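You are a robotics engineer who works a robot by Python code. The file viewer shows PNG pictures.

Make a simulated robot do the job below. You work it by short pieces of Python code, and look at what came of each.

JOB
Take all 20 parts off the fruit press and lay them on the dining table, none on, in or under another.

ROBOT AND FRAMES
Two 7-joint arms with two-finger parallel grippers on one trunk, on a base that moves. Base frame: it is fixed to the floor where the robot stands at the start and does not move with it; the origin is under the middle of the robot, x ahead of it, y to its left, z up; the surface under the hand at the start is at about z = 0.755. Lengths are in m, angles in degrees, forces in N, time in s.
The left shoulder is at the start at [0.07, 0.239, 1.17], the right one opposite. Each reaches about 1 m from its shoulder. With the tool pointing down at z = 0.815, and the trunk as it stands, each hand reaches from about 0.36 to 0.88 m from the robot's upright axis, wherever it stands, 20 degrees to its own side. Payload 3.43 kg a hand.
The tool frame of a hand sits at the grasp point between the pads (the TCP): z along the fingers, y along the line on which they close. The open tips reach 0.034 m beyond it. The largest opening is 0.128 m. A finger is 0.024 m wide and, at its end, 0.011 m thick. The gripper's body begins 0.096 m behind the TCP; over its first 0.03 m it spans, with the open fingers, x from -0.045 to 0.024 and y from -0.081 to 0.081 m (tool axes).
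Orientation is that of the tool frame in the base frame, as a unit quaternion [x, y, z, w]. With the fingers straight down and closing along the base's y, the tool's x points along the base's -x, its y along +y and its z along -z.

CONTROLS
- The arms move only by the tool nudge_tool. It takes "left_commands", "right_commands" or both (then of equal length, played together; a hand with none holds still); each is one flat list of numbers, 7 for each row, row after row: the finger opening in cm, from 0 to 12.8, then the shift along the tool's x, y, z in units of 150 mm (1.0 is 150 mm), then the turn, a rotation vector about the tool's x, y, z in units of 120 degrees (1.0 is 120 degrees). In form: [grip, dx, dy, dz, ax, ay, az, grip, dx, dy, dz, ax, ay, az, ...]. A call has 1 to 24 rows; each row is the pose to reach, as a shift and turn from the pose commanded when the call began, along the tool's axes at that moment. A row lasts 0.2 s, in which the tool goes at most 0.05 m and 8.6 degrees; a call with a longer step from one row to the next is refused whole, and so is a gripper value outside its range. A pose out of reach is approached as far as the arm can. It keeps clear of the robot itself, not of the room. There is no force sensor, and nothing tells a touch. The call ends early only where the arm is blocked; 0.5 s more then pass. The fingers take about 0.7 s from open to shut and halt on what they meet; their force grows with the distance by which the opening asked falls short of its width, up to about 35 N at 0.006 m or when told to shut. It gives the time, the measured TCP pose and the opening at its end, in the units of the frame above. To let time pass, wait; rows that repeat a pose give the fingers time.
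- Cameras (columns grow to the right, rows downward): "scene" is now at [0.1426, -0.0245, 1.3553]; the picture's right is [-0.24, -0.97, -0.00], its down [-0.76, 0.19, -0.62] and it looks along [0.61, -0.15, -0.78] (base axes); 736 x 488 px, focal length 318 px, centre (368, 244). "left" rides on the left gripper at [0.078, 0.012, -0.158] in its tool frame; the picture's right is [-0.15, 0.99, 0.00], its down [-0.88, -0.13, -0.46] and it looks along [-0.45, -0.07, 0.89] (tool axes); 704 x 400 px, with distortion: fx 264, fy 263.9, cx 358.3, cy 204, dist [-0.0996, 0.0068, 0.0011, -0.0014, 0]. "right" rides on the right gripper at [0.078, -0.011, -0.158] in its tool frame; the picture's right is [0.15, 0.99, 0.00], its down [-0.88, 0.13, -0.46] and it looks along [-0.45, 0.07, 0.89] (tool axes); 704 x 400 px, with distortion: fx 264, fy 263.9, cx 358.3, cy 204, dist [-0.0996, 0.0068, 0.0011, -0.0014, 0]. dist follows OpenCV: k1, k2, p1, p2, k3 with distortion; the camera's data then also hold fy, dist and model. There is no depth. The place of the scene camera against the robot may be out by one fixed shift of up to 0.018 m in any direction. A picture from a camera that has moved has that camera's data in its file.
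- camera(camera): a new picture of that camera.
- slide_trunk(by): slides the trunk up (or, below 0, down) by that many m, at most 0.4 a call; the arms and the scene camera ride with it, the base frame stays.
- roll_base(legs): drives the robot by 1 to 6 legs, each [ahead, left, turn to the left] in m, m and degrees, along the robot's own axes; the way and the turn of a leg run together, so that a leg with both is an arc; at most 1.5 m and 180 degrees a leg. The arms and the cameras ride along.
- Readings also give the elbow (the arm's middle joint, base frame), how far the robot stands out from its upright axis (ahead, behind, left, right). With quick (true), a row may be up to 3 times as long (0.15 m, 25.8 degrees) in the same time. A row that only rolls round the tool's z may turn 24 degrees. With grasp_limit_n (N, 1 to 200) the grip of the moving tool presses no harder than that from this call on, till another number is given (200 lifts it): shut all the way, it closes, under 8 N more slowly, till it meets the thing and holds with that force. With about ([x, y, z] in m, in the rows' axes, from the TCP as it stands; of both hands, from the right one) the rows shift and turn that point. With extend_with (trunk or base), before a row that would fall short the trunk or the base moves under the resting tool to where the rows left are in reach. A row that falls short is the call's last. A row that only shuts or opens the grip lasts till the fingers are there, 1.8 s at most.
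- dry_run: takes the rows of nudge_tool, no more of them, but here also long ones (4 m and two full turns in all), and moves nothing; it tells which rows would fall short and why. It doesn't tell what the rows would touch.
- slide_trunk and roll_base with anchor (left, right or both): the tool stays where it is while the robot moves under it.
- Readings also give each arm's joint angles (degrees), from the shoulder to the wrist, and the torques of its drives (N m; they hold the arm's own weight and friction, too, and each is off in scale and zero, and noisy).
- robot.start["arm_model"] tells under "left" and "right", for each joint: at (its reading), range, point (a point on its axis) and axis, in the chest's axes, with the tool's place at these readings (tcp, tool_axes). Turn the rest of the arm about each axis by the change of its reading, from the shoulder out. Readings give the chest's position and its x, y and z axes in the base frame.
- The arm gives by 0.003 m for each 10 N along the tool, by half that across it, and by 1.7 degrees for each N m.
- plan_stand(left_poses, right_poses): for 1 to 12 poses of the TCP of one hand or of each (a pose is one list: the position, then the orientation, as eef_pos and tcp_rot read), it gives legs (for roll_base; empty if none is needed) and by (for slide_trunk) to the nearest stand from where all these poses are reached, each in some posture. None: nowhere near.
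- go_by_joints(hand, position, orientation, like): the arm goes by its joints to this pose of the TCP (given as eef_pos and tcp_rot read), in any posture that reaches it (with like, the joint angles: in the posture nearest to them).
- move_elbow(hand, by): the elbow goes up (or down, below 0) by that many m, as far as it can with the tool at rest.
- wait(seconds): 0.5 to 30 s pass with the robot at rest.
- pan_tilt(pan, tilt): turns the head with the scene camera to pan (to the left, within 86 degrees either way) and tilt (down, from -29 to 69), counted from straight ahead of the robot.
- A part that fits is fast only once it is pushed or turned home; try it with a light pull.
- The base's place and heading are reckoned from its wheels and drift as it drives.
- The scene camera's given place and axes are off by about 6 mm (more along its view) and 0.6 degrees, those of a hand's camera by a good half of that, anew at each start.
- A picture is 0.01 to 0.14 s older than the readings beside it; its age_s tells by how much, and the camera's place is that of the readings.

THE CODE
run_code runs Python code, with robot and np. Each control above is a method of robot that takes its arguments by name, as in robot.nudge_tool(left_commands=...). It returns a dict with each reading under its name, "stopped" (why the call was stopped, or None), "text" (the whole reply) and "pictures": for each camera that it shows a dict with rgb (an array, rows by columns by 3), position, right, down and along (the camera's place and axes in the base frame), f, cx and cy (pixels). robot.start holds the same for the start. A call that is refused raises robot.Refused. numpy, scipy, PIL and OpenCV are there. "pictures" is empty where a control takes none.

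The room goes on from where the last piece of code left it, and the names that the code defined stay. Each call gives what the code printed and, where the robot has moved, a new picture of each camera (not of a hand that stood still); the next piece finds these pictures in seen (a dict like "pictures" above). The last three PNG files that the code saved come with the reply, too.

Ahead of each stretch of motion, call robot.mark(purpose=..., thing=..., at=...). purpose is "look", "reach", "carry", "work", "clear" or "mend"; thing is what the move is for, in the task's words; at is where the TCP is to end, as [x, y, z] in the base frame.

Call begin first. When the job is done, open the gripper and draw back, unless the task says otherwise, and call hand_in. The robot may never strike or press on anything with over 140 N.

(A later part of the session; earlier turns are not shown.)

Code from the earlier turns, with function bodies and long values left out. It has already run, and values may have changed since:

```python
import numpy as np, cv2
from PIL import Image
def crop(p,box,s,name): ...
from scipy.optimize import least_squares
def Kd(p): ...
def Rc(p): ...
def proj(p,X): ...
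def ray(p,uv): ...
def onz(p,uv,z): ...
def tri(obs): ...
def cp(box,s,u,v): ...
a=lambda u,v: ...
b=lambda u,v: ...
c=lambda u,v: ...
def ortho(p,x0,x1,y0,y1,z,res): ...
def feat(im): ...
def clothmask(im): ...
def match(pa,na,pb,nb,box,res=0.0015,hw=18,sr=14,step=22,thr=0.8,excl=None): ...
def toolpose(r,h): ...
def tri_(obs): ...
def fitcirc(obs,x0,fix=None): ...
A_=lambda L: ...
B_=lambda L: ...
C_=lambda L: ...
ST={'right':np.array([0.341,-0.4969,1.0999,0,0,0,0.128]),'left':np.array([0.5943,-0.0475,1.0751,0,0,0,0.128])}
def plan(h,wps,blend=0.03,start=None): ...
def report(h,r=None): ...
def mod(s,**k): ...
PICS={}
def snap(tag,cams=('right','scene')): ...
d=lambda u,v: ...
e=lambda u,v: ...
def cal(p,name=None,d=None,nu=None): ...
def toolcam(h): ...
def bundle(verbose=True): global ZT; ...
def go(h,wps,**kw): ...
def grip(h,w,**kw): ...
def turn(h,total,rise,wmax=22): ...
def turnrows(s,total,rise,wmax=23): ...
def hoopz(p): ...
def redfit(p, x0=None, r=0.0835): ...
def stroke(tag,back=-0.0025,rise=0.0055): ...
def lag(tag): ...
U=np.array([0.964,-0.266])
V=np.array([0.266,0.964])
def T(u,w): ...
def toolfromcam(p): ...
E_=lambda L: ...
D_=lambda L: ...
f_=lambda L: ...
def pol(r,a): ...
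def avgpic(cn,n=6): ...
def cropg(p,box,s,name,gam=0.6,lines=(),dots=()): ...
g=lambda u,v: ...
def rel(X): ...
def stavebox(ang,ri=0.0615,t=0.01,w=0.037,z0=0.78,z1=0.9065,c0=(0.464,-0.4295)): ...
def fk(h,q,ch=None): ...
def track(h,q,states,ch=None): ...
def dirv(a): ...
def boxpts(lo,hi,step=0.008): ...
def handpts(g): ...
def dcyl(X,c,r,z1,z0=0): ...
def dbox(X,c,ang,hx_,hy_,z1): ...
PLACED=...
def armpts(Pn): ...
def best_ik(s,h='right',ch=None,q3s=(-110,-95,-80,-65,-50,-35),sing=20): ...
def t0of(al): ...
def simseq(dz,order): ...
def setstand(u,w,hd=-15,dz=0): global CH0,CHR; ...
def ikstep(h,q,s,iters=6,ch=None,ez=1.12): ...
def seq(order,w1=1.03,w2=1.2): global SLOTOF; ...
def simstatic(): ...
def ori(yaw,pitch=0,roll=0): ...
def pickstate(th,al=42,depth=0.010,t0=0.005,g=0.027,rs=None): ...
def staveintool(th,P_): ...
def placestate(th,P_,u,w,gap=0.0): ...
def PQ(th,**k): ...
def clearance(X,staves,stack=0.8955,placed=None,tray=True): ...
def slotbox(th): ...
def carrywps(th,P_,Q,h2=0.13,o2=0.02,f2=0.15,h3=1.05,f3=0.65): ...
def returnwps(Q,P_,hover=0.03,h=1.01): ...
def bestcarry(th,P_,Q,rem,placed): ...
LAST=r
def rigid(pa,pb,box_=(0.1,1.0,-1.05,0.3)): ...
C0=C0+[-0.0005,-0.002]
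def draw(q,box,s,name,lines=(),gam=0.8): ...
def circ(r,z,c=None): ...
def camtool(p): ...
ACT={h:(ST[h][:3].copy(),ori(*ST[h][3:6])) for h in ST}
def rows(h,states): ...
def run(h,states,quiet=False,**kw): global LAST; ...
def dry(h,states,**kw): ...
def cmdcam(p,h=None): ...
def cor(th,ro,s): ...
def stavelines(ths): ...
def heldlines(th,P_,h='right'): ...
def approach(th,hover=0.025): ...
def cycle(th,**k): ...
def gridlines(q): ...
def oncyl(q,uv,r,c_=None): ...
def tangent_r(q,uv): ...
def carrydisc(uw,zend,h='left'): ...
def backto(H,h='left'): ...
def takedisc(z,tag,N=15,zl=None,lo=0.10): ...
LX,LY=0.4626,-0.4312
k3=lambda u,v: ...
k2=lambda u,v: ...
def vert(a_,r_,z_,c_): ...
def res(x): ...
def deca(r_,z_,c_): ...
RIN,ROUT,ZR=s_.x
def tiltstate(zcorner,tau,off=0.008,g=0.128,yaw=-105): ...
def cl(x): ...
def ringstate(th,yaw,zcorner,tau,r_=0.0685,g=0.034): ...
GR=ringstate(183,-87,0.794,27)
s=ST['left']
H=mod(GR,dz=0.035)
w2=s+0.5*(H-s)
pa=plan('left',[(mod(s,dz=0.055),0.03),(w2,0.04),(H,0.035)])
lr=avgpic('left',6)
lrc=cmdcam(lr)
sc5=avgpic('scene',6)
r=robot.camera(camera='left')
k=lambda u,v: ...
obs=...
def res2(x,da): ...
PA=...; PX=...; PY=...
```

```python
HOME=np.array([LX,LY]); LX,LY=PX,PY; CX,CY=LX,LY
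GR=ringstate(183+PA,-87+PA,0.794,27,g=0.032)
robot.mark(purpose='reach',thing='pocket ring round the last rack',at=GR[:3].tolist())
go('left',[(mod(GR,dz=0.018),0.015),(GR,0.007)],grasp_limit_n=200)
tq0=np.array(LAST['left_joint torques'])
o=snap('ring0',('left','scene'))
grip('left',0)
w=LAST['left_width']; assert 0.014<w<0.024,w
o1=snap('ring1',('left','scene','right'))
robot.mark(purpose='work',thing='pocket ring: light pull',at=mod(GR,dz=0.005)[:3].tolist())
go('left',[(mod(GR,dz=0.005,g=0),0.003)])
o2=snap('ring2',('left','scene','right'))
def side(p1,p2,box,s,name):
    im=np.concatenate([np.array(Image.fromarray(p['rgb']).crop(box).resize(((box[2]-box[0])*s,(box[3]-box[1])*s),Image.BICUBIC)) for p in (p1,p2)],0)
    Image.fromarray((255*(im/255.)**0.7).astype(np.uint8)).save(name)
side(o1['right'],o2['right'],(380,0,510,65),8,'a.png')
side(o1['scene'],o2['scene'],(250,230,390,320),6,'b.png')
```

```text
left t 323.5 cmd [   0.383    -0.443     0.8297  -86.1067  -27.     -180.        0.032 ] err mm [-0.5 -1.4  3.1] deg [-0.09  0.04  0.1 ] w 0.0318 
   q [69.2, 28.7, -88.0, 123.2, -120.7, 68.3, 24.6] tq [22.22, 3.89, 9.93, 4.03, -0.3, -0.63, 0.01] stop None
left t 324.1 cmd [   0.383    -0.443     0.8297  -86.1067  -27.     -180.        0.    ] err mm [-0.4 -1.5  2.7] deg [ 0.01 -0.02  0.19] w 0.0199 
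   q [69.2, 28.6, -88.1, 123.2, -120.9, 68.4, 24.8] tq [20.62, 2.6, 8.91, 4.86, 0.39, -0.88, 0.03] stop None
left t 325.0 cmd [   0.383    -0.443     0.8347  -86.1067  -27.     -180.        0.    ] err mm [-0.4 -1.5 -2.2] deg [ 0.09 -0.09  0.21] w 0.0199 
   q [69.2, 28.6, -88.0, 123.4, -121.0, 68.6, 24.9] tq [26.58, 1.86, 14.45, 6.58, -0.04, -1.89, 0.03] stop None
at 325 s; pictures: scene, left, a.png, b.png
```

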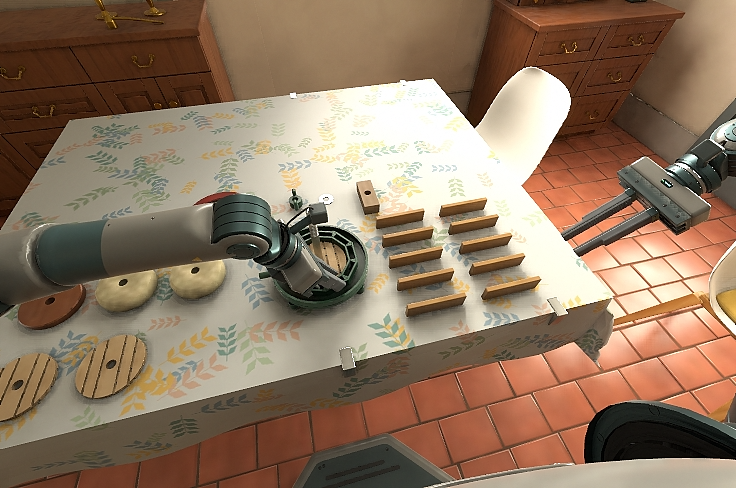

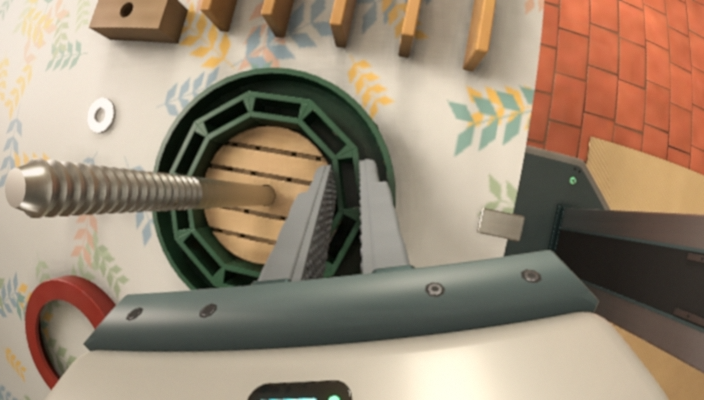

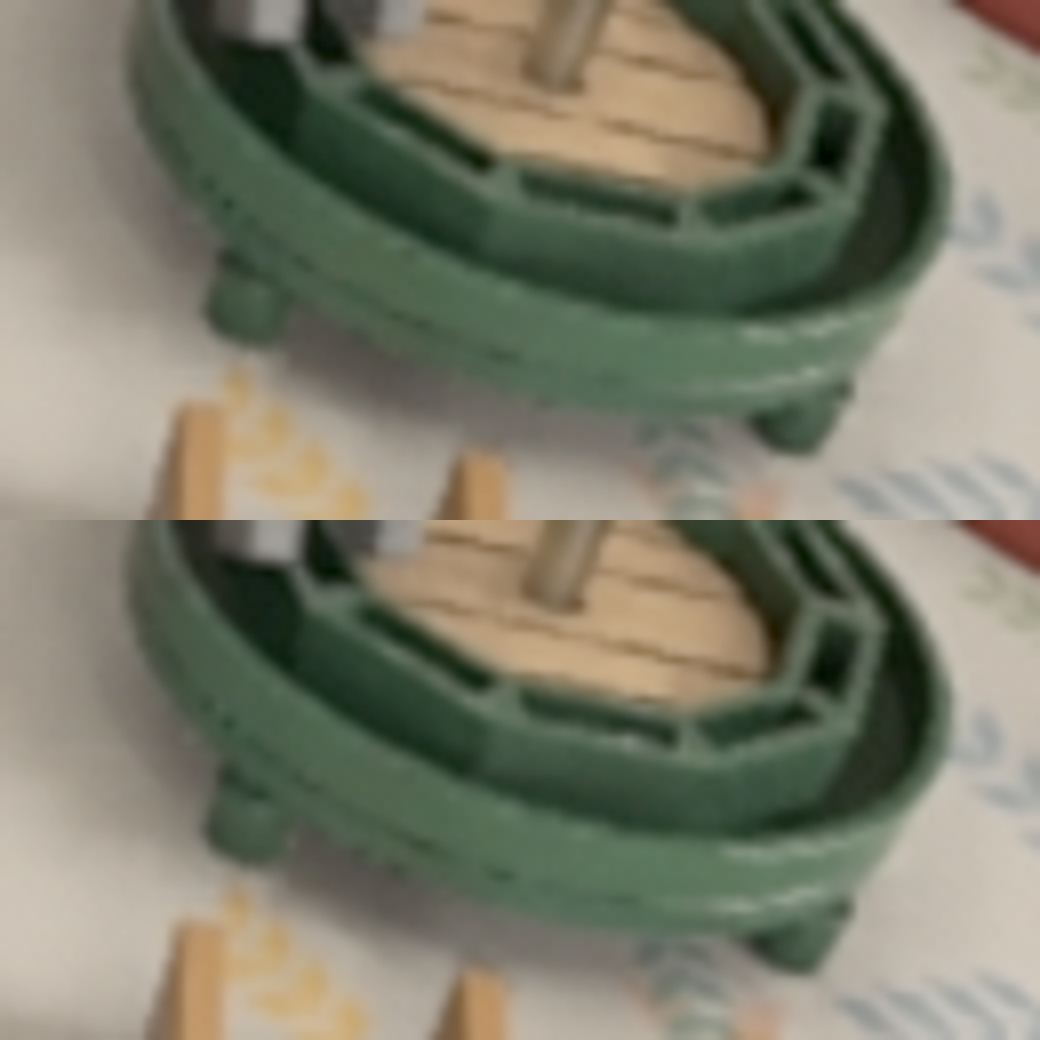

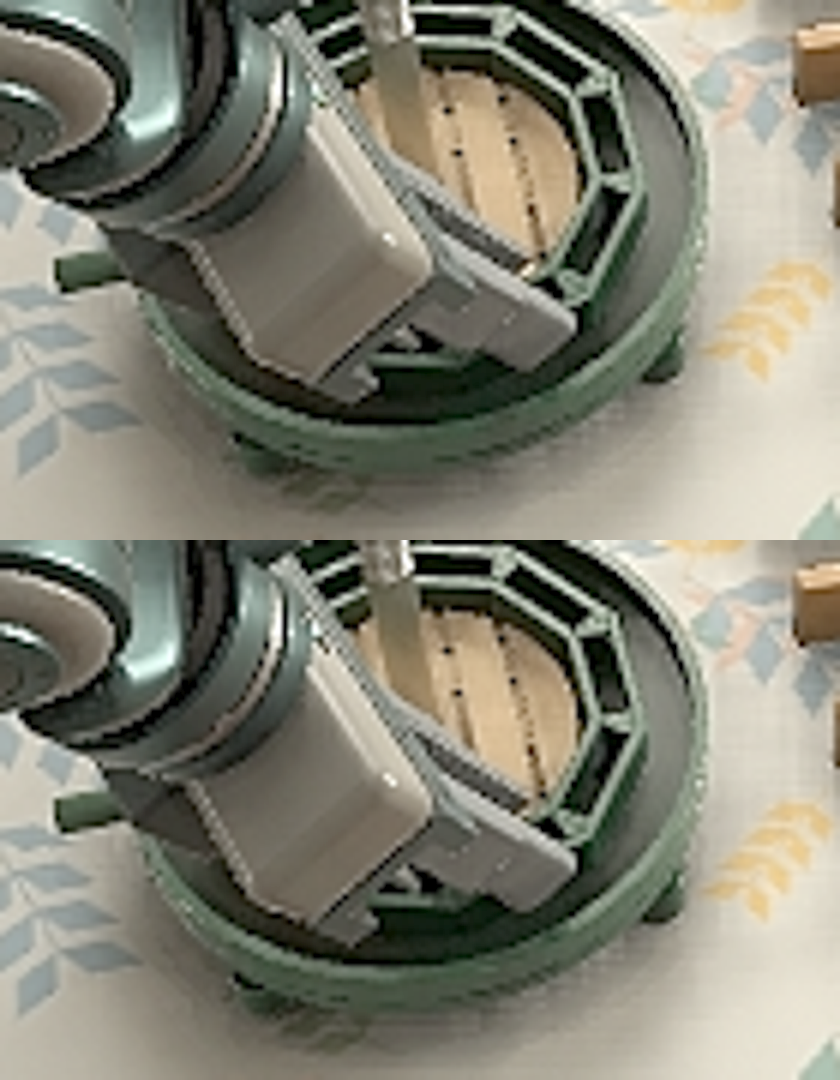

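```python
def uw(p): d_=np.array(p[:2])-C0; return np.array([d_@U,-d_@V])
print('home',uw(HOME),'now',uw([PX,PY]))
CH0=np.array(LAST['chest position']); CHR=np.array(LAST['chest axes']).T
qR=np.array(LAST['right_joint angles']); qL=np.array(LAST['left_joint angles'])
ZTIP=0.832
def carrier(u,w,z,phi,g=0.0):
    R=ori(-285,-phi,-90); return np.r_[np.r_[T(u,w),z]-0.034*R.apply([0,0,1]),-285,-phi,-90,g]
def pressframe(c_):   # origin at fingertips on the spindle axis; columns: a (=u), b (=v when upright), s (spindle)
    R=ori(*c_[3:6]); F=(R*ori(-285,0,-90).inv()).as_matrix()@np.c_[dirv(-15),dirv(75),[0,0,1]]
    return c_[:3]+0.034*R.apply([0,0,1]),F
TAU=63
def taker(c_,drop=0.0,back=0.0,g=0.128,below=0.005,behind=0.005):
    O,F=pressframe(c_); a_=np.radians(TAU); phi=-c_[4]
    corner=np.array([0,-behind,-0.008-drop-below]); zt=np.array([0,-np.sin(a_),-np.cos(a_)]); xt=np.array([0,-np.cos(a_),np.sin(a_)])
    tcp=corner+0.012*xt-(0.034+back)*zt
    return np.r_[O+F@tcp,-105,-(TAU-phi),-180,g]
u0,w0=uw(HOME)
KEY=[(0,u0,w0,ZTIP),(0,u0,w0,0.865),(20,u0,w0-0.005,0.89),(45,u0,w0-0.02,0.915),(75,u0,w0-0.04,0.925),(95,u0,w0-0.045,0.96),(120,u0,w0-0.04,1.04),(140,u0,w0-0.02,1.10)]
def keyc(i): p=KEY[i]; return carrier(p[1],p[2],p[3],p[0])
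q=qR.copy(); s=ST['right'].copy()
for i in range(len(KEY)):
    c_=keyc(i); o_=track('right',q,[s+(c_-s)*k_/12 for k_ in range(1,13)]); q=o_[-1][0]; s=c_
    print('R',KEY[i][0],np.round(q),round(max(x[1] for x in o_)*1000,1),'elbow',np.round(o_[-1][3][3],2),'wrist',np.round(o_[-1][3][5],2))
q=qL.copy(); s=ST['left'].copy()
for c_ in [taker(keyc(4),back=0.08)]+[taker(keyc(i)) for i in (4,3,2,1,0)]:
    o_=track('left',q,[s+(c_-s)*k_/12 for k_ in range(1,13)]); q=o_[-1][0]; s=c_
    print('L',np.round(c_,3),np.round(q),round(max(x[1] for x in o_)*1000,1),'elbow',np.round(o_[-1][3][3],2))
r=dry('right',[mod(keyc(0),z=1.02)]+[keyc(i) for i in range(len(KEY))]+[keyc(i) for i in range(len(KEY)-2,-1,-1)])
r=dry('left',[taker(keyc(4),back=0.08)]+[taker(keyc(i)) for i in (4,3,2,1,0)])
from scipy.spatial import cKDTree
c_=keyc(0); t_=taker(c_)
A1=ori(*c_[3:6]).apply(handpts(0.015))+c_[:3]; hp=handpts(0.128); hp[:,1]*=-1; A2=ori(*t_[3:6]).apply(hp)+t_[:3]
print('hand-hand',cKDTree(A1).query(A2)[0].min())
```

```text
home [0.2247 0.7349] now [0.2193 0.755 ]
R 0 [ 82.  15. -90.  99. -98.  89.  83.] 0.0 elbow [ 0.31 -0.73  1.11] wrist [ 0.46 -0.43  1.1 ]
R 0 [ 83.  15. -87. 100. -96.  92.  84.] 0.0 elbow [ 0.31 -0.73  1.13] wrist [ 0.46 -0.43  1.14]
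R 20 [ 80.  26. -81. 107. -94.  77.  79.] 0.0 elbow [ 0.26 -0.8   1.11] wrist [ 0.44 -0.52  1.14]
R 45 [ 77.  37. -83. 110. -83.  50.  66.] 0.0 elbow [ 0.21 -0.86  1.1 ] wrist [ 0.42 -0.6   1.11]
R 75 [ 65.  41. -83. 105. -45.  28.  19.] 0.0 elbow [ 0.16 -0.87  1.03] wrist [ 0.41 -0.64  0.99]
R 95 [ 60.  40. -84. 101.  -0.  32. -26.] 0.0 elbow [ 0.15 -0.86  1.  ] wrist [ 0.4  -0.65  0.94]
R 120 [  69.   35. -101.   97.   44.   55.  -64.] 0.0 elbow [ 0.2  -0.85  1.03] wrist [ 0.41 -0.62  0.91]
R 140 [  79.   27. -120.   95.   65.   84.  -77.] 0.0 elbow [ 0.26 -0.8   1.08] wrist [ 0.42 -0.58  0.89]
L [   0.467   -0.416    1.026 -105.      12.    -180.       0.128] [ 96.  13. -85.  97. -85. 107.  -6.] 0.0 elbow [ 0.48 -0.13  1.22]
L [   0.471   -0.4      0.948 -105.      12.    -180.       0.128] [ 89.  16. -89. 100. -92. 103.  -6.] 0.0 elbow [ 0.48 -0.11  1.17]
L [   0.469   -0.407    0.938 -105.     -18.    -180.       0.128] [ 78.  29. -76. 109. -93.  83. -12.] 0.0 elbow [ 0.47 -0.    1.1 ]
L [   0.468   -0.413    0.909 -105.     -43.    -180.       0.128] [ 75.  40. -85. 110. -84.  50. -27.] 0.0 elbow [0.44 0.07 1.09]
L [   0.468   -0.412    0.878 -105.     -63.    -180.       0.128] [ 70.  45. -91. 105. -54.  30. -63.] 0.0 elbow [0.42 0.11 1.06]
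L [   0.468   -0.412    0.845 -105.     -63.    -180.       0.128] [  74.   43. -103.  103.  -39.   24.  -79.] 0.0 elbow [0.43 0.09 1.08]
every row is in reach
every row is in reach
hand-hand 0.014048521722789512
at 325 s; pictures: scene
```

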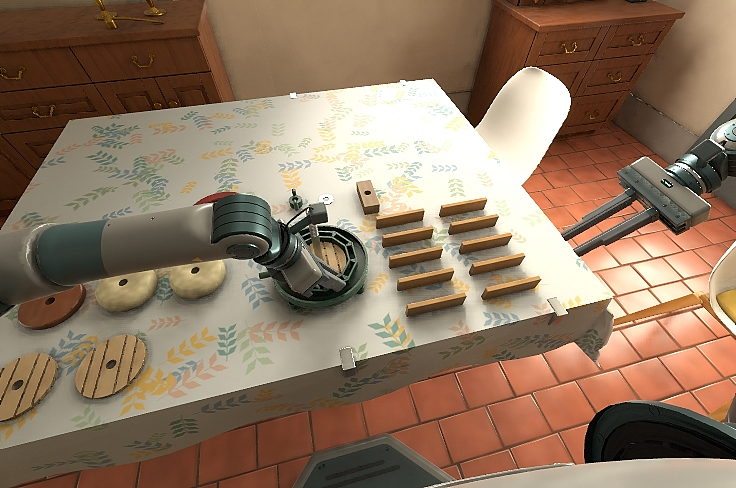

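```python
o=snap('resume',('scene','left','right'))
from PIL import Image
for k in o:
    im=Image.fromarray(o[k]['rgb']); im=im.resize((im.width*2,im.height*2),Image.LANCZOS); im.save(f'res_{k}.png')
print(robot.start.keys())
print(LAST['text'])
```

```text
dict_keys(['stopped', 'text', 'time_s', 'left_eef_pos', 'left_tcp_rot', 'left_width', 'left_joint angles', 'left_joint torques', 'left_elbow', 'right_eef_pos', 'right_tcp_rot', 'right_width', 'right_joint angles', 'right_joint torques', 'right_elbow', 'trunk travel left (down, up)', 'robot x, y, heading', 'stands out', 'chest position', 'chest axes', 'head pan, tilt', 'pictures', 'arm_model'])
time_s: 325.0
left_eef_pos: [0.3826, -0.4445, 0.8325]
left_tcp_rot: [0.712, -0.663, 0.171, 0.158]
left_width: 0.0199
left_joint angles: [69.2, 28.6, -88.0, 123.4, -121.0, 68.6, 24.9]
left_joint torques: [26.58, 1.86, 14.45, 6.58, -0.04, -1.89, 0.03]
left_elbow: [0.4526, -0.0052, 1.0357]
right_eef_pos: [0.1838, -0.875, 0.9185]
right_tcp_rot: [0.724, 0.555, 0.324, -0.248]
right_width: 0.0265
right_joint angles: [60.1, 93.6, -77.0, 99.5, -40.8, 74.1, -99.1]
right_joint torques: [8.25, 11.91, 10.39, 0.48, 0.83, 0.27, 0.0]
right_elbow: [-0.1768, -0.9593, 1.1777]
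left joints allow a turn about the tool's z of: [260.0, -180.0]
trunk travel left (down, up): [-0.655, 0.285]
robot x, y, heading: [-0.0773, -0.2902, -15.3]
stands out: [0.538, 0.299, 0.479, 0.751]
chest position: [-0.0737, -0.2969, 1.1747]
chest axes: [[0.9649, -0.2626, -0.004], [0.2626, 0.9649, 0.0018], [0.0034, -0.0028, 1.0]]
head pan, tilt: [-13.8, 51.2]
at 325 s; pictures: res_scene.png, res_left.png, res_right.png
```

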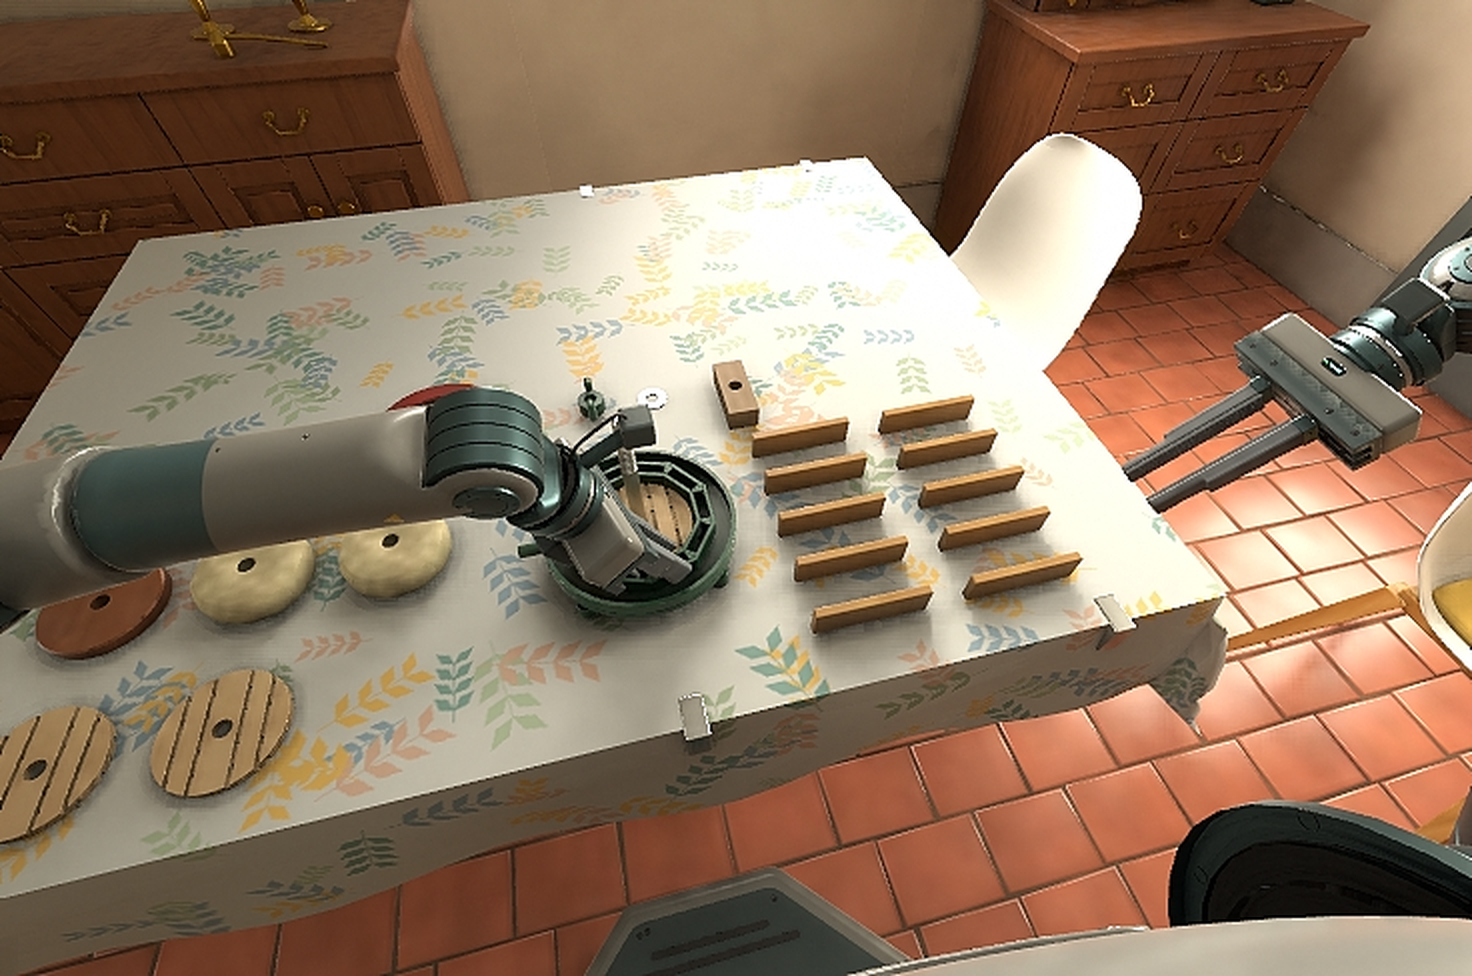

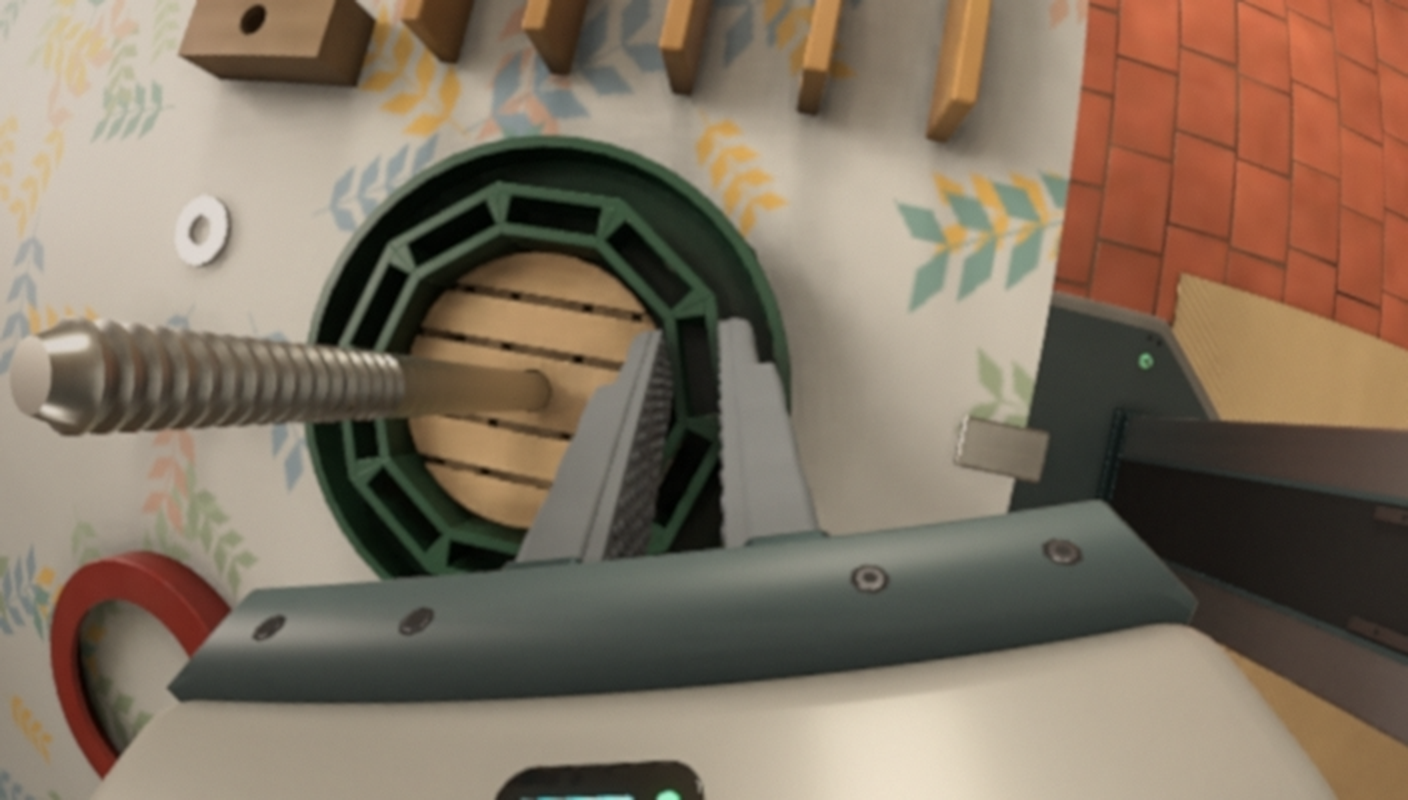

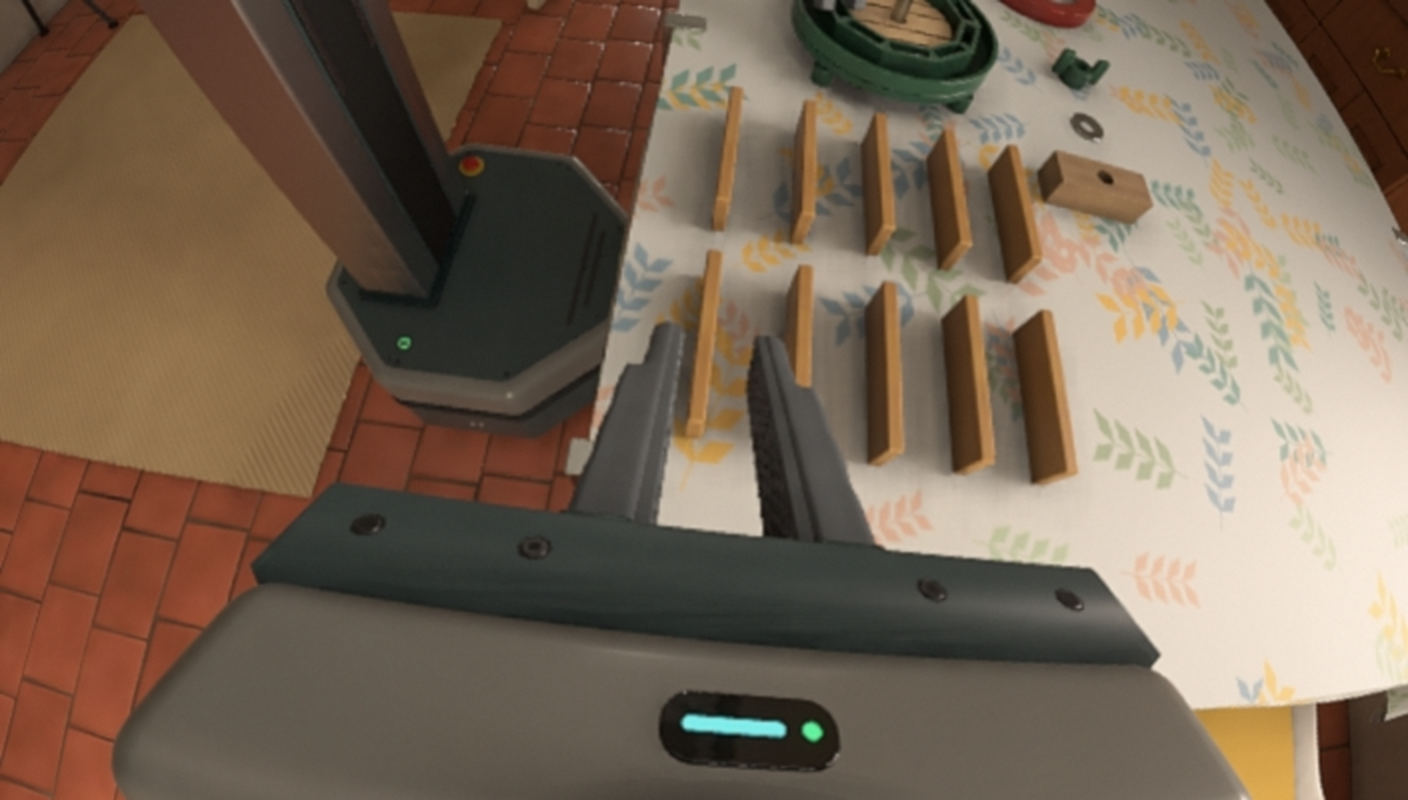

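```python
def pad(a,n,front=False):
    a=np.array(a,float)
    if len(a)>=n: return a
    return np.r_[np.repeat(a[:1],n-len(a),0),a] if front else np.r_[a,np.repeat(a[-1:],n-len(a),0)]
def run2(L,R_,quiet=False,**kw):
    global LAST
    L=np.array(L,float); R_=np.array(R_,float); assert len(L)==len(R_)
    for idx in np.array_split(np.arange(len(L)),int(np.ceil(len(L)/24))):
        r=robot.nudge_tool(left_commands=rows('left',L[idx]),right_commands=rows('right',R_[idx]),**kw); LAST=r
        for h,S in (('left',L),('right',R_)):
            ST[h]=S[idx[-1]].copy(); ACT[h]=(ST[h][:3].copy(),ori(*ST[h][3:6]))
        if r['stopped']:
            print('STOPPED',r['text']); report('left'); report('right'); raise RuntimeError('stopped')
    if not quiet: report('left'); report('right')
    return r
def dry2(L,R_):
    L=np.array(L,float); R_=np.array(R_,float)
    idx=np.unique(np.round(np.linspace(0,len(L)-1,min(24,len(L)))).astype(int))
    r=robot.dry_run(left_commands=rows('left',L[idx]),right_commands=rows('right',R_[idx])); print(r['text']); return r
am=robot.start['arm_model']
for h in am: print(h,[j['range'] for j in am[h]['joints']] if 'joints' in am[h] else am[h])
for i in range(len(KEY)): print(KEY[i][0],keyc(i),taker(keyc(i)))
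print(taker(keyc(4),back=0.10), uw(taker(keyc(4),back=0.10)))
print(PLACED)
```

```text
left {'at': [101.76, 8.79, -84.62, 85.18, -79.03, 97.92, -102.3], 'range': [[-66.0, 170.0], [-23.0, 147.0], [-147.0, 147.0], [2.0, 144.0], [-164.0, 164.0], [-115.0, 115.0], [-172.0, 172.0]], 'point': [[0.0662, 0.1657, 0.0002], [0.0662, 0.2419, 0.0001], [0.1905, 0.2616, 0.0263], [0.4846, 0.2755, 0.0917], [0.5384, 0.179, 0.1133], [0.5865, -0.0424, 0.1458], [0.5868, -0.0426, 0.0908]], 'axis': [[0.0, -1.0, 0.0021], [-0.207, 0.002, 0.9783], [-0.9668, -0.1533, -0.2043], [0.2202, -0.0947, -0.9709], [-0.2103, 0.9673, -0.142], [0.977, 0.2131, 0.0047], [-0.0055, 0.0031, 1.0]], 'slides': [False, False, False, False, False, False, False], 'tcp': [0.5878, -0.0432, -0.0902], 'tool_axes': [[-1.0, 0.0, -0.0055], [0.0, 1.0, -0.0031], [0.0055, -0.0031, -1.0]]}
right {'at': [44.49, 94.37, -15.59, 127.46, -69.01, 110.5, -140.98], 'range': [[-66.0, 170.0], [-23.0, 147.0], [-147.0, 147.0], [2.0, 144.0], [-164.0, 164.0], [-115.0, 115.0], [-172.0, 172.0]], 'point': [[0.0662, -0.1608, 0.0009], [0.0662, -0.237, 0.0011], [0.0593, -0.3651, 0.0083], [0.0717, -0.6647, 0.0411], [0.1659, -0.6273, 0.0901], [0.332, -0.4921, 0.1707], [0.3323, -0.4922, 0.1157]], 'axis': [[0.0, -1.0, 0.0021], [-0.7111, -0.0015, -0.7031], [-0.0536, -0.997, 0.0563], [-0.484, 0.0752, 0.8718], [0.7259, 0.5909, 0.3521], [-0.6296, 0.7769, -0.0057], [0.0052, -0.0032, -1.0]], 'slides': [False, False, False, False, False, False, False], 'tcp': [0.3333, -0.4928, -0.0653], 'tool_axes': [[-1.0, -0.0001, -0.0052], [-0.0001, 1.0, -0.0032], [0.0052, -0.0032, -1.0]]}
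0 [   0.4626   -0.4312    0.866  -285.        0.      -90.        0.    ] [   0.4677   -0.4121    0.8451 -105.      -63.     -180.        0.128 ]
0 [   0.4626   -0.4312    0.899  -285.        0.      -90.        0.    ] [   0.4677   -0.4121    0.8781 -105.      -63.     -180.        0.128 ]
20 [   0.4609   -0.4377    0.9219 -285.      -20.      -90.        0.    ] [   0.4676   -0.4127    0.9091 -105.      -43.     -180.        0.128 ]
45 [   0.4617   -0.4352    0.939  -285.      -45.      -90.        0.    ] [   0.4692   -0.4074    0.9383 -105.      -18.     -180.        0.128 ]
75 [   0.4647   -0.4244    0.9338 -285.      -75.      -90.        0.    ] [   0.4713   -0.4       0.9476 -105.       12.     -180.        0.128 ]
95 [   0.4658   -0.4206    0.957  -285.      -95.      -90.        0.    ] [   0.4707   -0.4022    0.9786 -105.       32.     -180.        0.128 ]
120 [   0.4656   -0.4211    1.023  -285.     -120.      -90.        0.    ] [   0.4677   -0.4132    1.0506 -105.       57.     -180.        0.128 ]
140 [   0.4623   -0.4331    1.074  -285.     -140.      -90.        0.    ] [   0.4618   -0.4348    1.1027 -105.       77.     -180.        0.128 ]
[   0.4659   -0.42      1.0454 -105.       12.     -180.        0.128 ] [0.2249 0.7233]
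[('cyl', array([ 0.6843, -0.4748]), 0.031, 0.79), ('cyl', array([ 0.663 , -0.5519]), 0.02, 0.76), ('box', array([ 0.6048, -0.65  ]), -15, 0.05, 0.02, 0.785), ('cyl', array([ 0.7252, -0.289 ]), 0.084, 0.779), ('box', array([ 0.492 , -0.6812]), 75.0, 0.062, 0.005, 0.7925), ('box', array([ 0.4323, -0.6647]), 75.0, 0.062, 0.005, 0.7925), ('box', array([ 0.3725, -0.6482]), 75.0, 0.062, 0.005, 0.7925), ('box', array([ 0.3127, -0.6317]), 75.0, 0.062, 0.005, 0.7925), ('box', array([ 0.253 , -0.6152]), 75.0, 0.062, 0.005, 0.7925), ('box', array([ 0.4468, -0.845 ]), 75.0, 0.062, 0.005, 0.7925), ('box', array([ 0.3871, -0.8285]), 75.0, 0.062, 0.005, 0.7925), ('box', array([ 0.3273, -0.812 ]), 75.0, 0.062, 0.005, 0.7925), ('box', array([ 0.2675, -0.7956]), 75.0, 0.062, 0.005, 0.7925), ('box', array([ 0.2078, -0.7791]), 75.0, 0.062, 0.005, 0.7925), ('cyl', array([0.6438, 0.0737]), 0.057, 0.771), ('cyl', array([0.4847, 0.1176]), 0.057, 0.764), ('cyl', array([ 0.6039, -0.0709]), 0.056, 0.792), ('cyl', array([ 0.4448, -0.027 ]), 0.057, 0.764), ('cyl', array([ 0.5629, -0.2079]), 0.056, 0.792)]
at 325 s; pictures: none, as the robot has not moved
```

```python
pu,pw=uw([0.452,-0.4469]); print(pu,pw)
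WAIT=np.r_[T(0.2247,0.42),1.03,-105,-12,-180,0.128]
s=mod(GR,g=0.032)
w1=mod(s,dz=0.045,dy=0.01)
w2=np.r_[T(0.19,0.60),0.95,-95,-22,-180,0.04]
pl=plan('left',[(w1,0.02),(w2,0.04),(WAIT,0.045)],start=s)
for x in pl: print(np.round(x,3),clearance(ori(*x[3:6]).apply(handpts(x[6]))+x[:3],[],stack=None,tray=False))
ABOVE=carrier(pu,pw,0.985,0,g=0.045)
s=ST['right']; m=s+0.5*(ABOVE-s); m[2]=1.02
pr=plan('right',[(m,0.045),(mod(ABOVE,dz=0.012),0.04),(ABOVE,0.02)])
print(len(pl),len(pr))
for x in pr: print(np.round(x,3),clearance(ori(*x[3:6]).apply(handpts(x[6]))+x[:3],[],stack=None))
q=LAST['right_joint angles']
tr=track('right',q,pr); print([np.round(t[0]) for t in tr[::3]],tr[-1][:3])
```

```text
0.21863940000000004 0.7528866
[   0.383   -0.442    0.837  -86.107  -27.    -180.       0.032] (25, 'spindle')
[   0.383   -0.438    0.854  -86.107  -27.    -180.       0.032] (25, 'spindle')
[   0.386   -0.429    0.873  -86.396  -26.838 -180.       0.032] (24, 'spindle')
[   0.399   -0.405    0.89   -87.859  -26.015 -180.       0.034] (22, 'spindle')
[   0.417   -0.375    0.906  -89.784  -24.933 -180.       0.035] (41, 'spindle')
[   0.435   -0.344    0.922  -91.709  -23.851 -180.       0.037] (71, 'spindle')
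[   0.452   -0.314    0.938  -93.634  -22.768 -180.       0.039] (103, 'spindle')
[   0.47    -0.281    0.955  -95.654  -21.283 -180.       0.047] (132, 'pl18')
[   0.488   -0.246    0.973  -97.823  -19.177 -180.       0.065] (143, 'pl18')
[   0.506   -0.21     0.99  -100.011  -16.989 -180.       0.084] (160, 'pl18')
[   0.524   -0.174    1.008 -102.199  -14.801 -180.       0.103] (178, 'pl18')
[   0.54    -0.141    1.024 -104.216  -12.784 -180.       0.121] (194, 'pl18')
[   0.546   -0.128    1.03  -105.     -12.    -180.       0.128] (201, 'pl16')
13 15
[   0.19    -0.86     0.926 -285.     -46.668 -177.502    0.027] (100, 'pl13')
[   0.21    -0.83     0.94  -285.     -43.232 -171.06     0.029] (112, 'pl12')
[   0.23    -0.797    0.955 -285.     -39.497 -164.058    0.03 ] (124, 'pl12')
[   0.251   -0.764    0.971 -285.     -35.763 -157.055    0.032] (137, 'pl12')
[   0.272   -0.731    0.987 -285.     -32.028 -150.053    0.033] (151, 'pl12')
[   0.293   -0.698    1.002 -285.     -28.293 -143.05     0.034] (166, 'pl7')
[   0.314   -0.665    1.016 -285.     -24.565 -136.059    0.036] (180, 'pl7')
[   0.335   -0.632    1.021 -285.     -20.864 -129.119    0.037] (180, 'spindle')
[   0.356   -0.599    1.023 -285.     -17.175 -122.204    0.039] (142, 'spindle')
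[   0.376   -0.566    1.025 -285.     -13.487 -115.288    0.04 ] (105, 'spindle')
[   0.397   -0.534    1.027 -285.      -9.799 -108.373    0.041] (72, 'spindle')
[   0.418   -0.501    1.028 -285.      -6.111 -101.457    0.043] (47, 'spindle')
[   0.438   -0.469    1.03  -285.      -2.439  -94.572    0.044] (43, 'spindle')
[   0.451   -0.449    1.025 -285.      -0.221  -90.415    0.045] (39, 'spindle')
[   0.452   -0.447    1.019 -285.       0.     -90.       0.045] (34, 'spindle')
[array([ 61.,  93., -76., 102., -43.,  73., -93.]), array([ 68.,  84., -68., 118., -61.,  72., -39.]), array([ 78.,  65., -66., 124., -74.,  83.,  13.]), array([ 84.,  42., -69., 120., -82.,  94.,  52.]), array([ 88.,  21., -73., 106., -87., 103.,  80.])] (array([ 89.0224,  16.6978, -76.1045, 101.5979, -88.2006, 103.4947,  84.7686]), np.float64(1.0939850256298565e-05), np.float64(0.0023435190872956187))
at 325 s; pictures: none, as the robot has not moved
```

```python
robot.mark(purpose='clear',thing='fruit press',at=WAIT[:3].tolist())
run('left',[mod(GR,g=0.0),mod(GR,g=0.032),mod(GR,g=0.032),mod(GR,g=0.032)])
assert LAST['left_width']>0.029
n=len(pr)+2
L=pad(pl,n); R_=np.r_[np.repeat([ST['right']],2,0),pr]
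r=dry2(L,R_); assert 'every row' in r['text']
robot.mark(purpose='reach',thing='spindle of the fruit press',at=ABOVE[:3].tolist())
run2(L,R_)
```

```text
left t 326.1 cmd [   0.383    -0.443     0.8297  -86.1067  -27.     -180.        0.032 ] err mm [-1.  -1.   3.5] deg [ 0.15 -0.03  0.12] w 0.032 
   q [69.1, 28.5, -88.0, 123.1, -120.8, 68.5, 24.7] tq [23.02, 4.31, 10.14, 4.32, -0.27, -0.68, -0.09] stop None
every row is in reach
left t 330.7 cmd [   0.5464   -0.1277    1.03   -105.      -12.     -180.        0.128 ] err mm [-0.8  0.7  1.7] deg [ 0.04 -0.11  0.06] w 0.1277 
   q [90.9, 60.0, -77.3, 108.1, -77.7, 93.5, -40.1] tq [20.05, 2.57, 9.78, 1.23, 0.11, -0.31, 0.07] stop None
right t 330.7 cmd [   0.452    -0.4469    1.019  -285.        0.      -90.        0.045 ] err mm [ 0.5 -1.   1.7] deg [-0.11  0.01  0.18] w 0.0448 
   q [94.5, 18.0, -83.3, 102.5, -84.2, 97.0, 84.7] tq [25.73, -0.3, 11.1, 0.53, 0.1, 0.27, -0.07] stop None
at 331 s; pictures: scene, right, left
```

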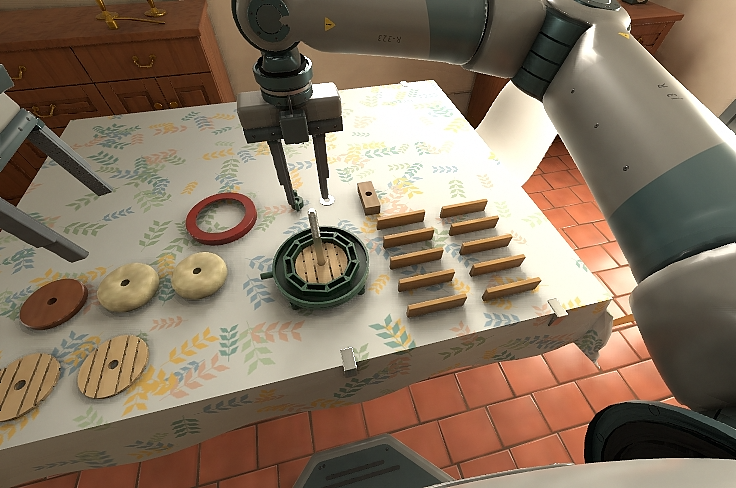

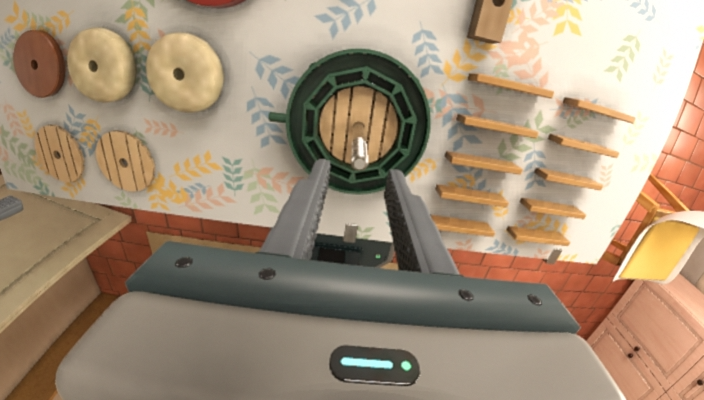

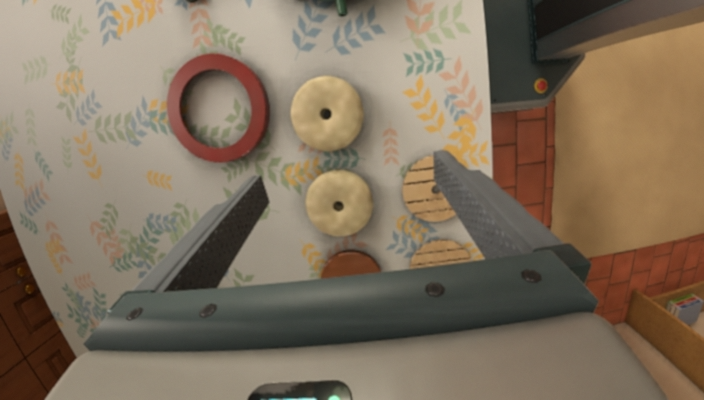

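```python
p=avgpic('right'); PICS['above']={'right':p}; q=cmdcam(p)
c=np.array([0.452,-0.4469])
draw(q,(260,30,460,210),6,'a.png',[deca(0.0622,ZR,c),deca(0.0817,ZR,c),circ(0.0075,0.7915,c),circ(0.005,0.951,c)])
ps=avgpic('scene'); draw(cal(ps),(230,170,400,330),7,'b.png',[])
```

```text
at 331 s; pictures: a.png, b.png
```

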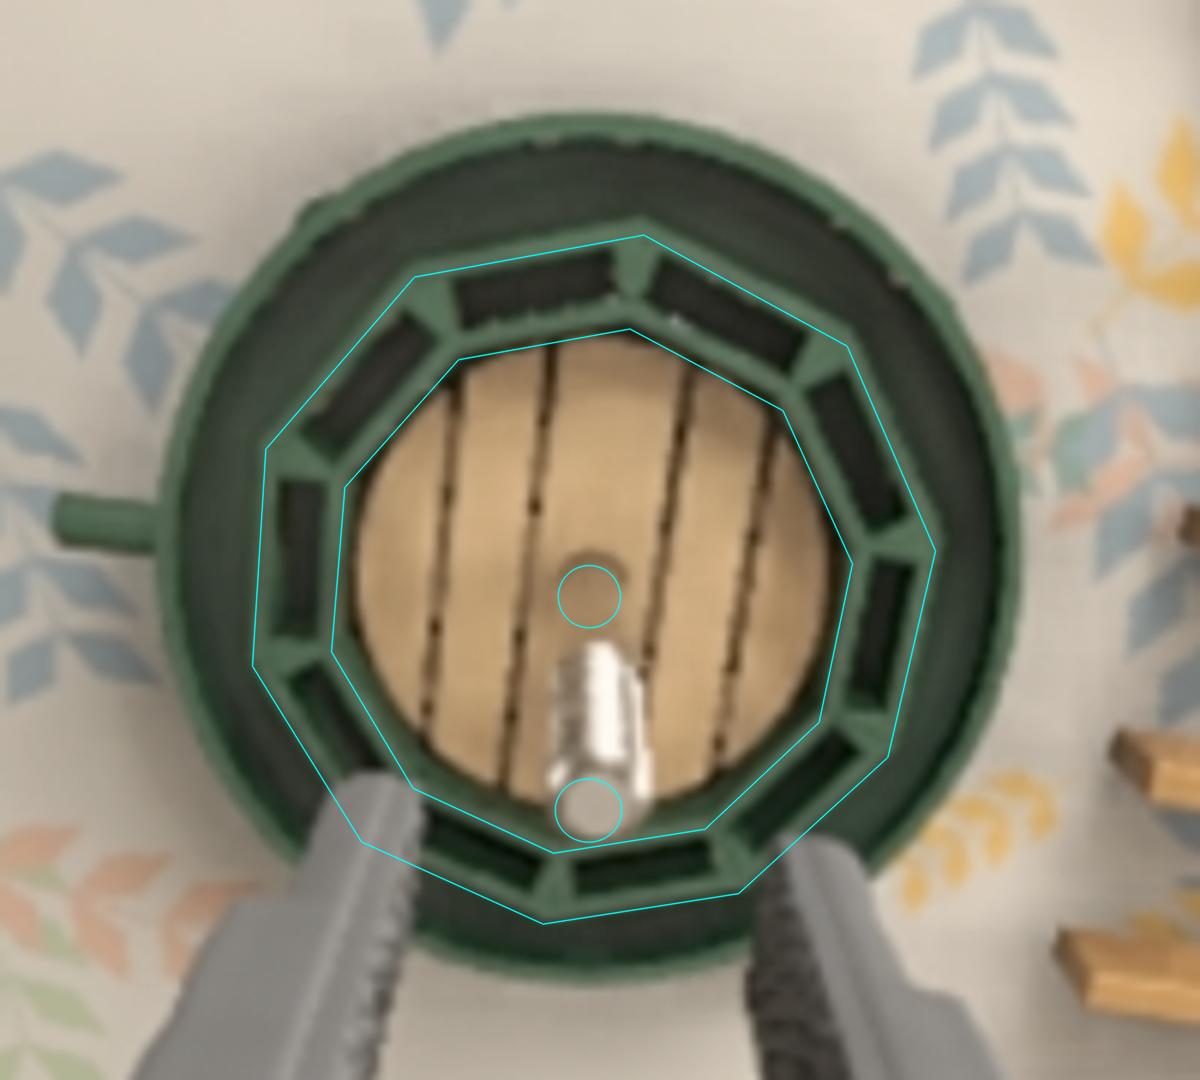

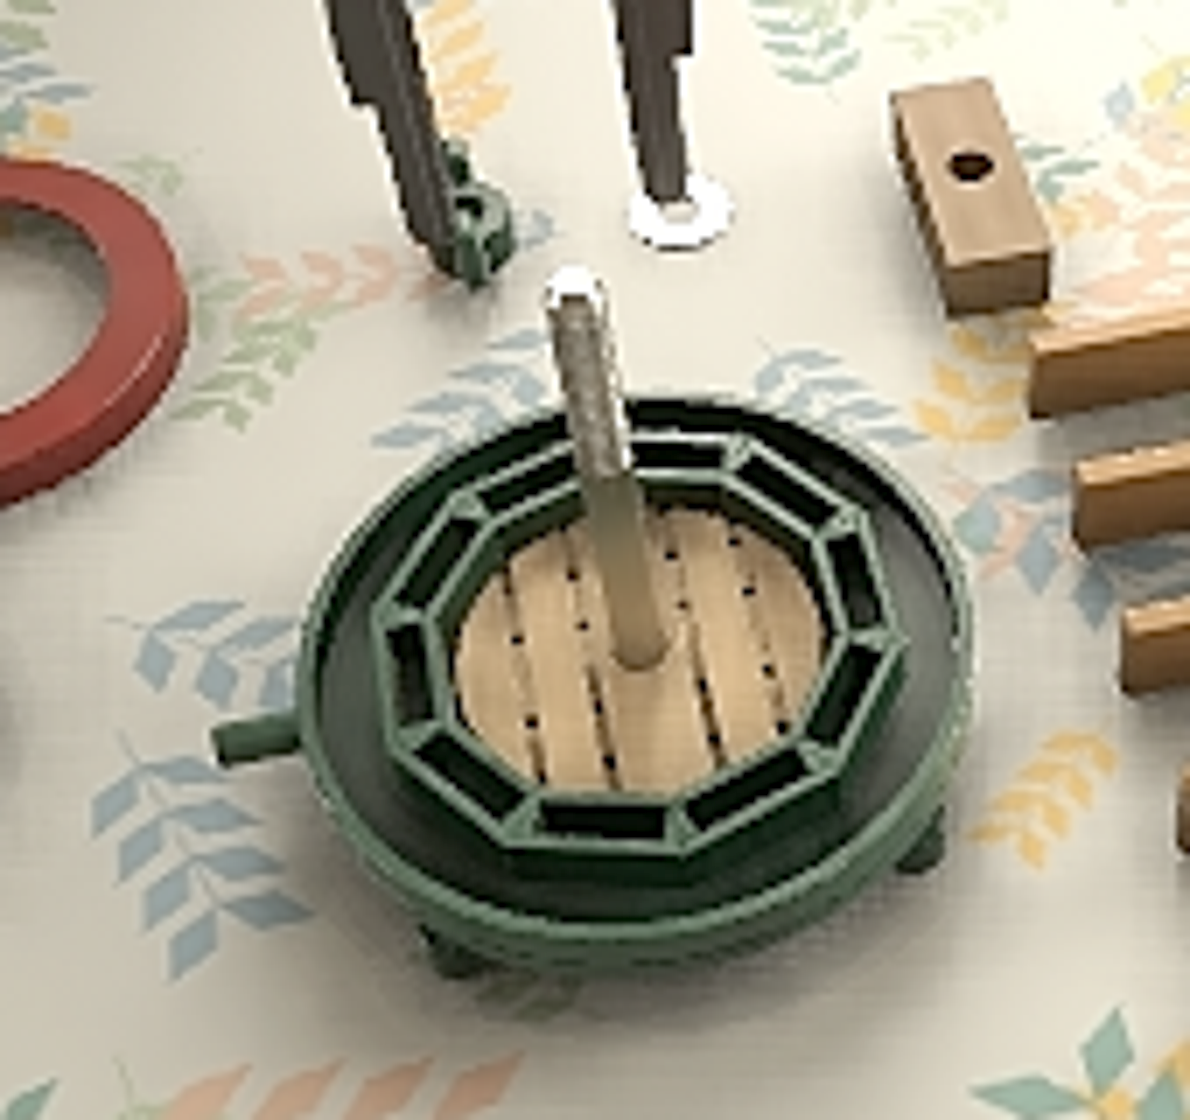

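```python
pu2,pw2=pu+0.0012,pw+0.0004
GS=carrier(pu2,pw2,0.832,0,g=0.032)
pd_=plan('right',[(mod(GS,dz=0.10,g=0.04),0.035),(mod(GS,dz=0.008),0.03),(GS,0.01)])
r=dry('right',pd_); assert 'every row' in r['text']
robot.mark(purpose='reach',thing='spindle of the fruit press',at=GS[:3].tolist())
run('right',pd_,grasp_limit_n=200)
R0=LAST
grip('right',0.0,grasp_limit_n=200)
R1=LAST
```

```text
every row is in reach
right t 332.6 cmd [   0.4531   -0.4476    0.866  -285.        0.      -90.        0.032 ] err mm [ 0.2 -1.4 -0.2] deg [0.03 0.23 0.07] w 0.0326 
   q [82.1, 18.4, -91.1, 102.3, -98.0, 88.1, 83.7] tq [25.71, -0.18, 11.2, 2.05, 0.01, 0.11, -0.02] stop None
right t 333.2 cmd [   0.4531   -0.4476    0.866  -285.        0.      -90.        0.    ] err mm [-0.5 -2.1 -0.5] deg [0.01 0.11 0.07] w 0.0159 
   q [82.1, 18.5, -91.1, 102.5, -98.3, 88.0, 83.9] tq [25.46, -0.75, 11.25, 2.09, 0.23, -0.06, -0.18] stop None
at 333 s; pictures: scene, right
```

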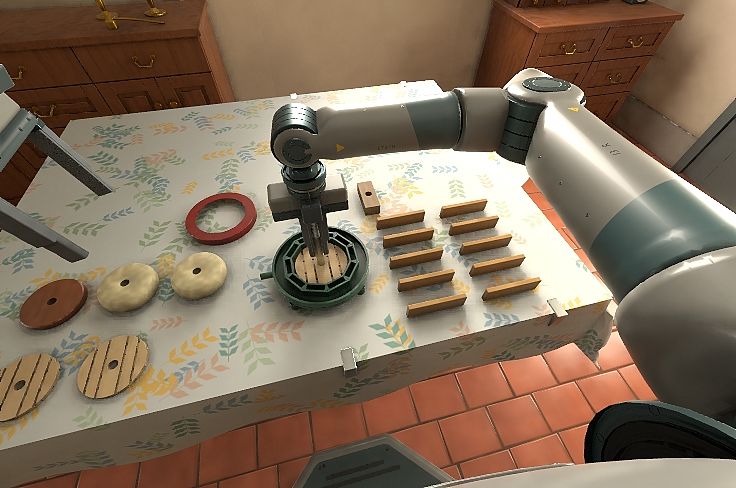

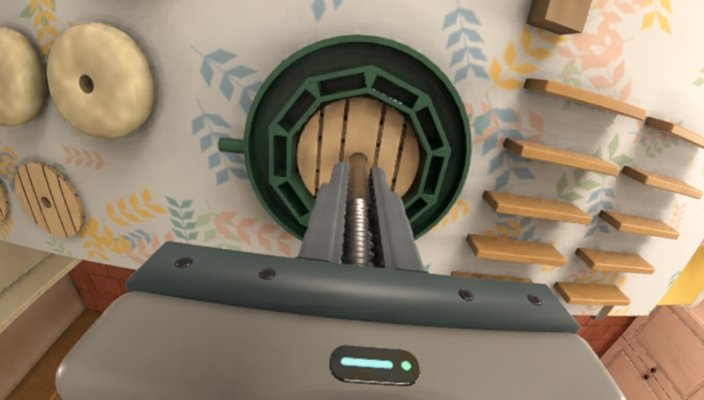

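```python
PICS['g0']={'right':avgpic('right'),'scene':avgpic('scene')}
GS=mod(GS,g=0.0)
UP1=mod(GS,dz=0.022)
robot.mark(purpose='work',thing='fruit press, lifted to tip out the bottom rack',at=UP1[:3].tolist())
run('right',plan('right',[(UP1,0.004)]))
R2=LAST
PICS['g1']={'right':avgpic('right'),'scene':avgpic('scene')}
def wrench(h,ra,rb):
    q=np.array(rb[h+'_joint angles']); t,R,Pn,Ax=fk(h,q,np.array(rb['chest position']))
    J=np.c_[np.cross(Ax,t-Pn),Ax]
    dt=np.array(rb[h+'_joint torques'])-np.array(ra[h+'_joint torques'])
    return J,dt
J,dt=wrench('right',R1,R2); print(dt,J[:,2],(J[:,2]@dt)/(J[:,2]@J[:,2]))
print(R1['chest position'],R2['chest position'])
side(PICS['g0']['right'],PICS['g1']['right'],(210,20,490,270),3,'a.png')
side(PICS['g0']['scene'],PICS['g1']['scene'],(250,170,390,330),5,'b.png')
```

```text
right t 335.0 cmd [   0.4531   -0.4476    0.888  -285.        0.      -90.        0.    ] err mm [  0.4  -2.1 -11.3] deg [0.04 0.34 0.05] w 0.0159 
   q [83.4, 18.6, -90.9, 103.2, -96.8, 88.5, 84.4] tq [41.77, -1.11, 24.1, 3.27, 0.15, -0.2, -0.13] stop None
[16.31 -0.36 12.85  1.18 -0.08 -0.14  0.05] [ 0.4765 -0.026   0.365   0.0391  0.0002 -0.     -0.    ] 34.53345935804631
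[-0.072, -0.2926, 1.1772] [-0.0709, -0.2932, 1.177]
at 335 s; pictures: scene, right, a.png, b.png
```

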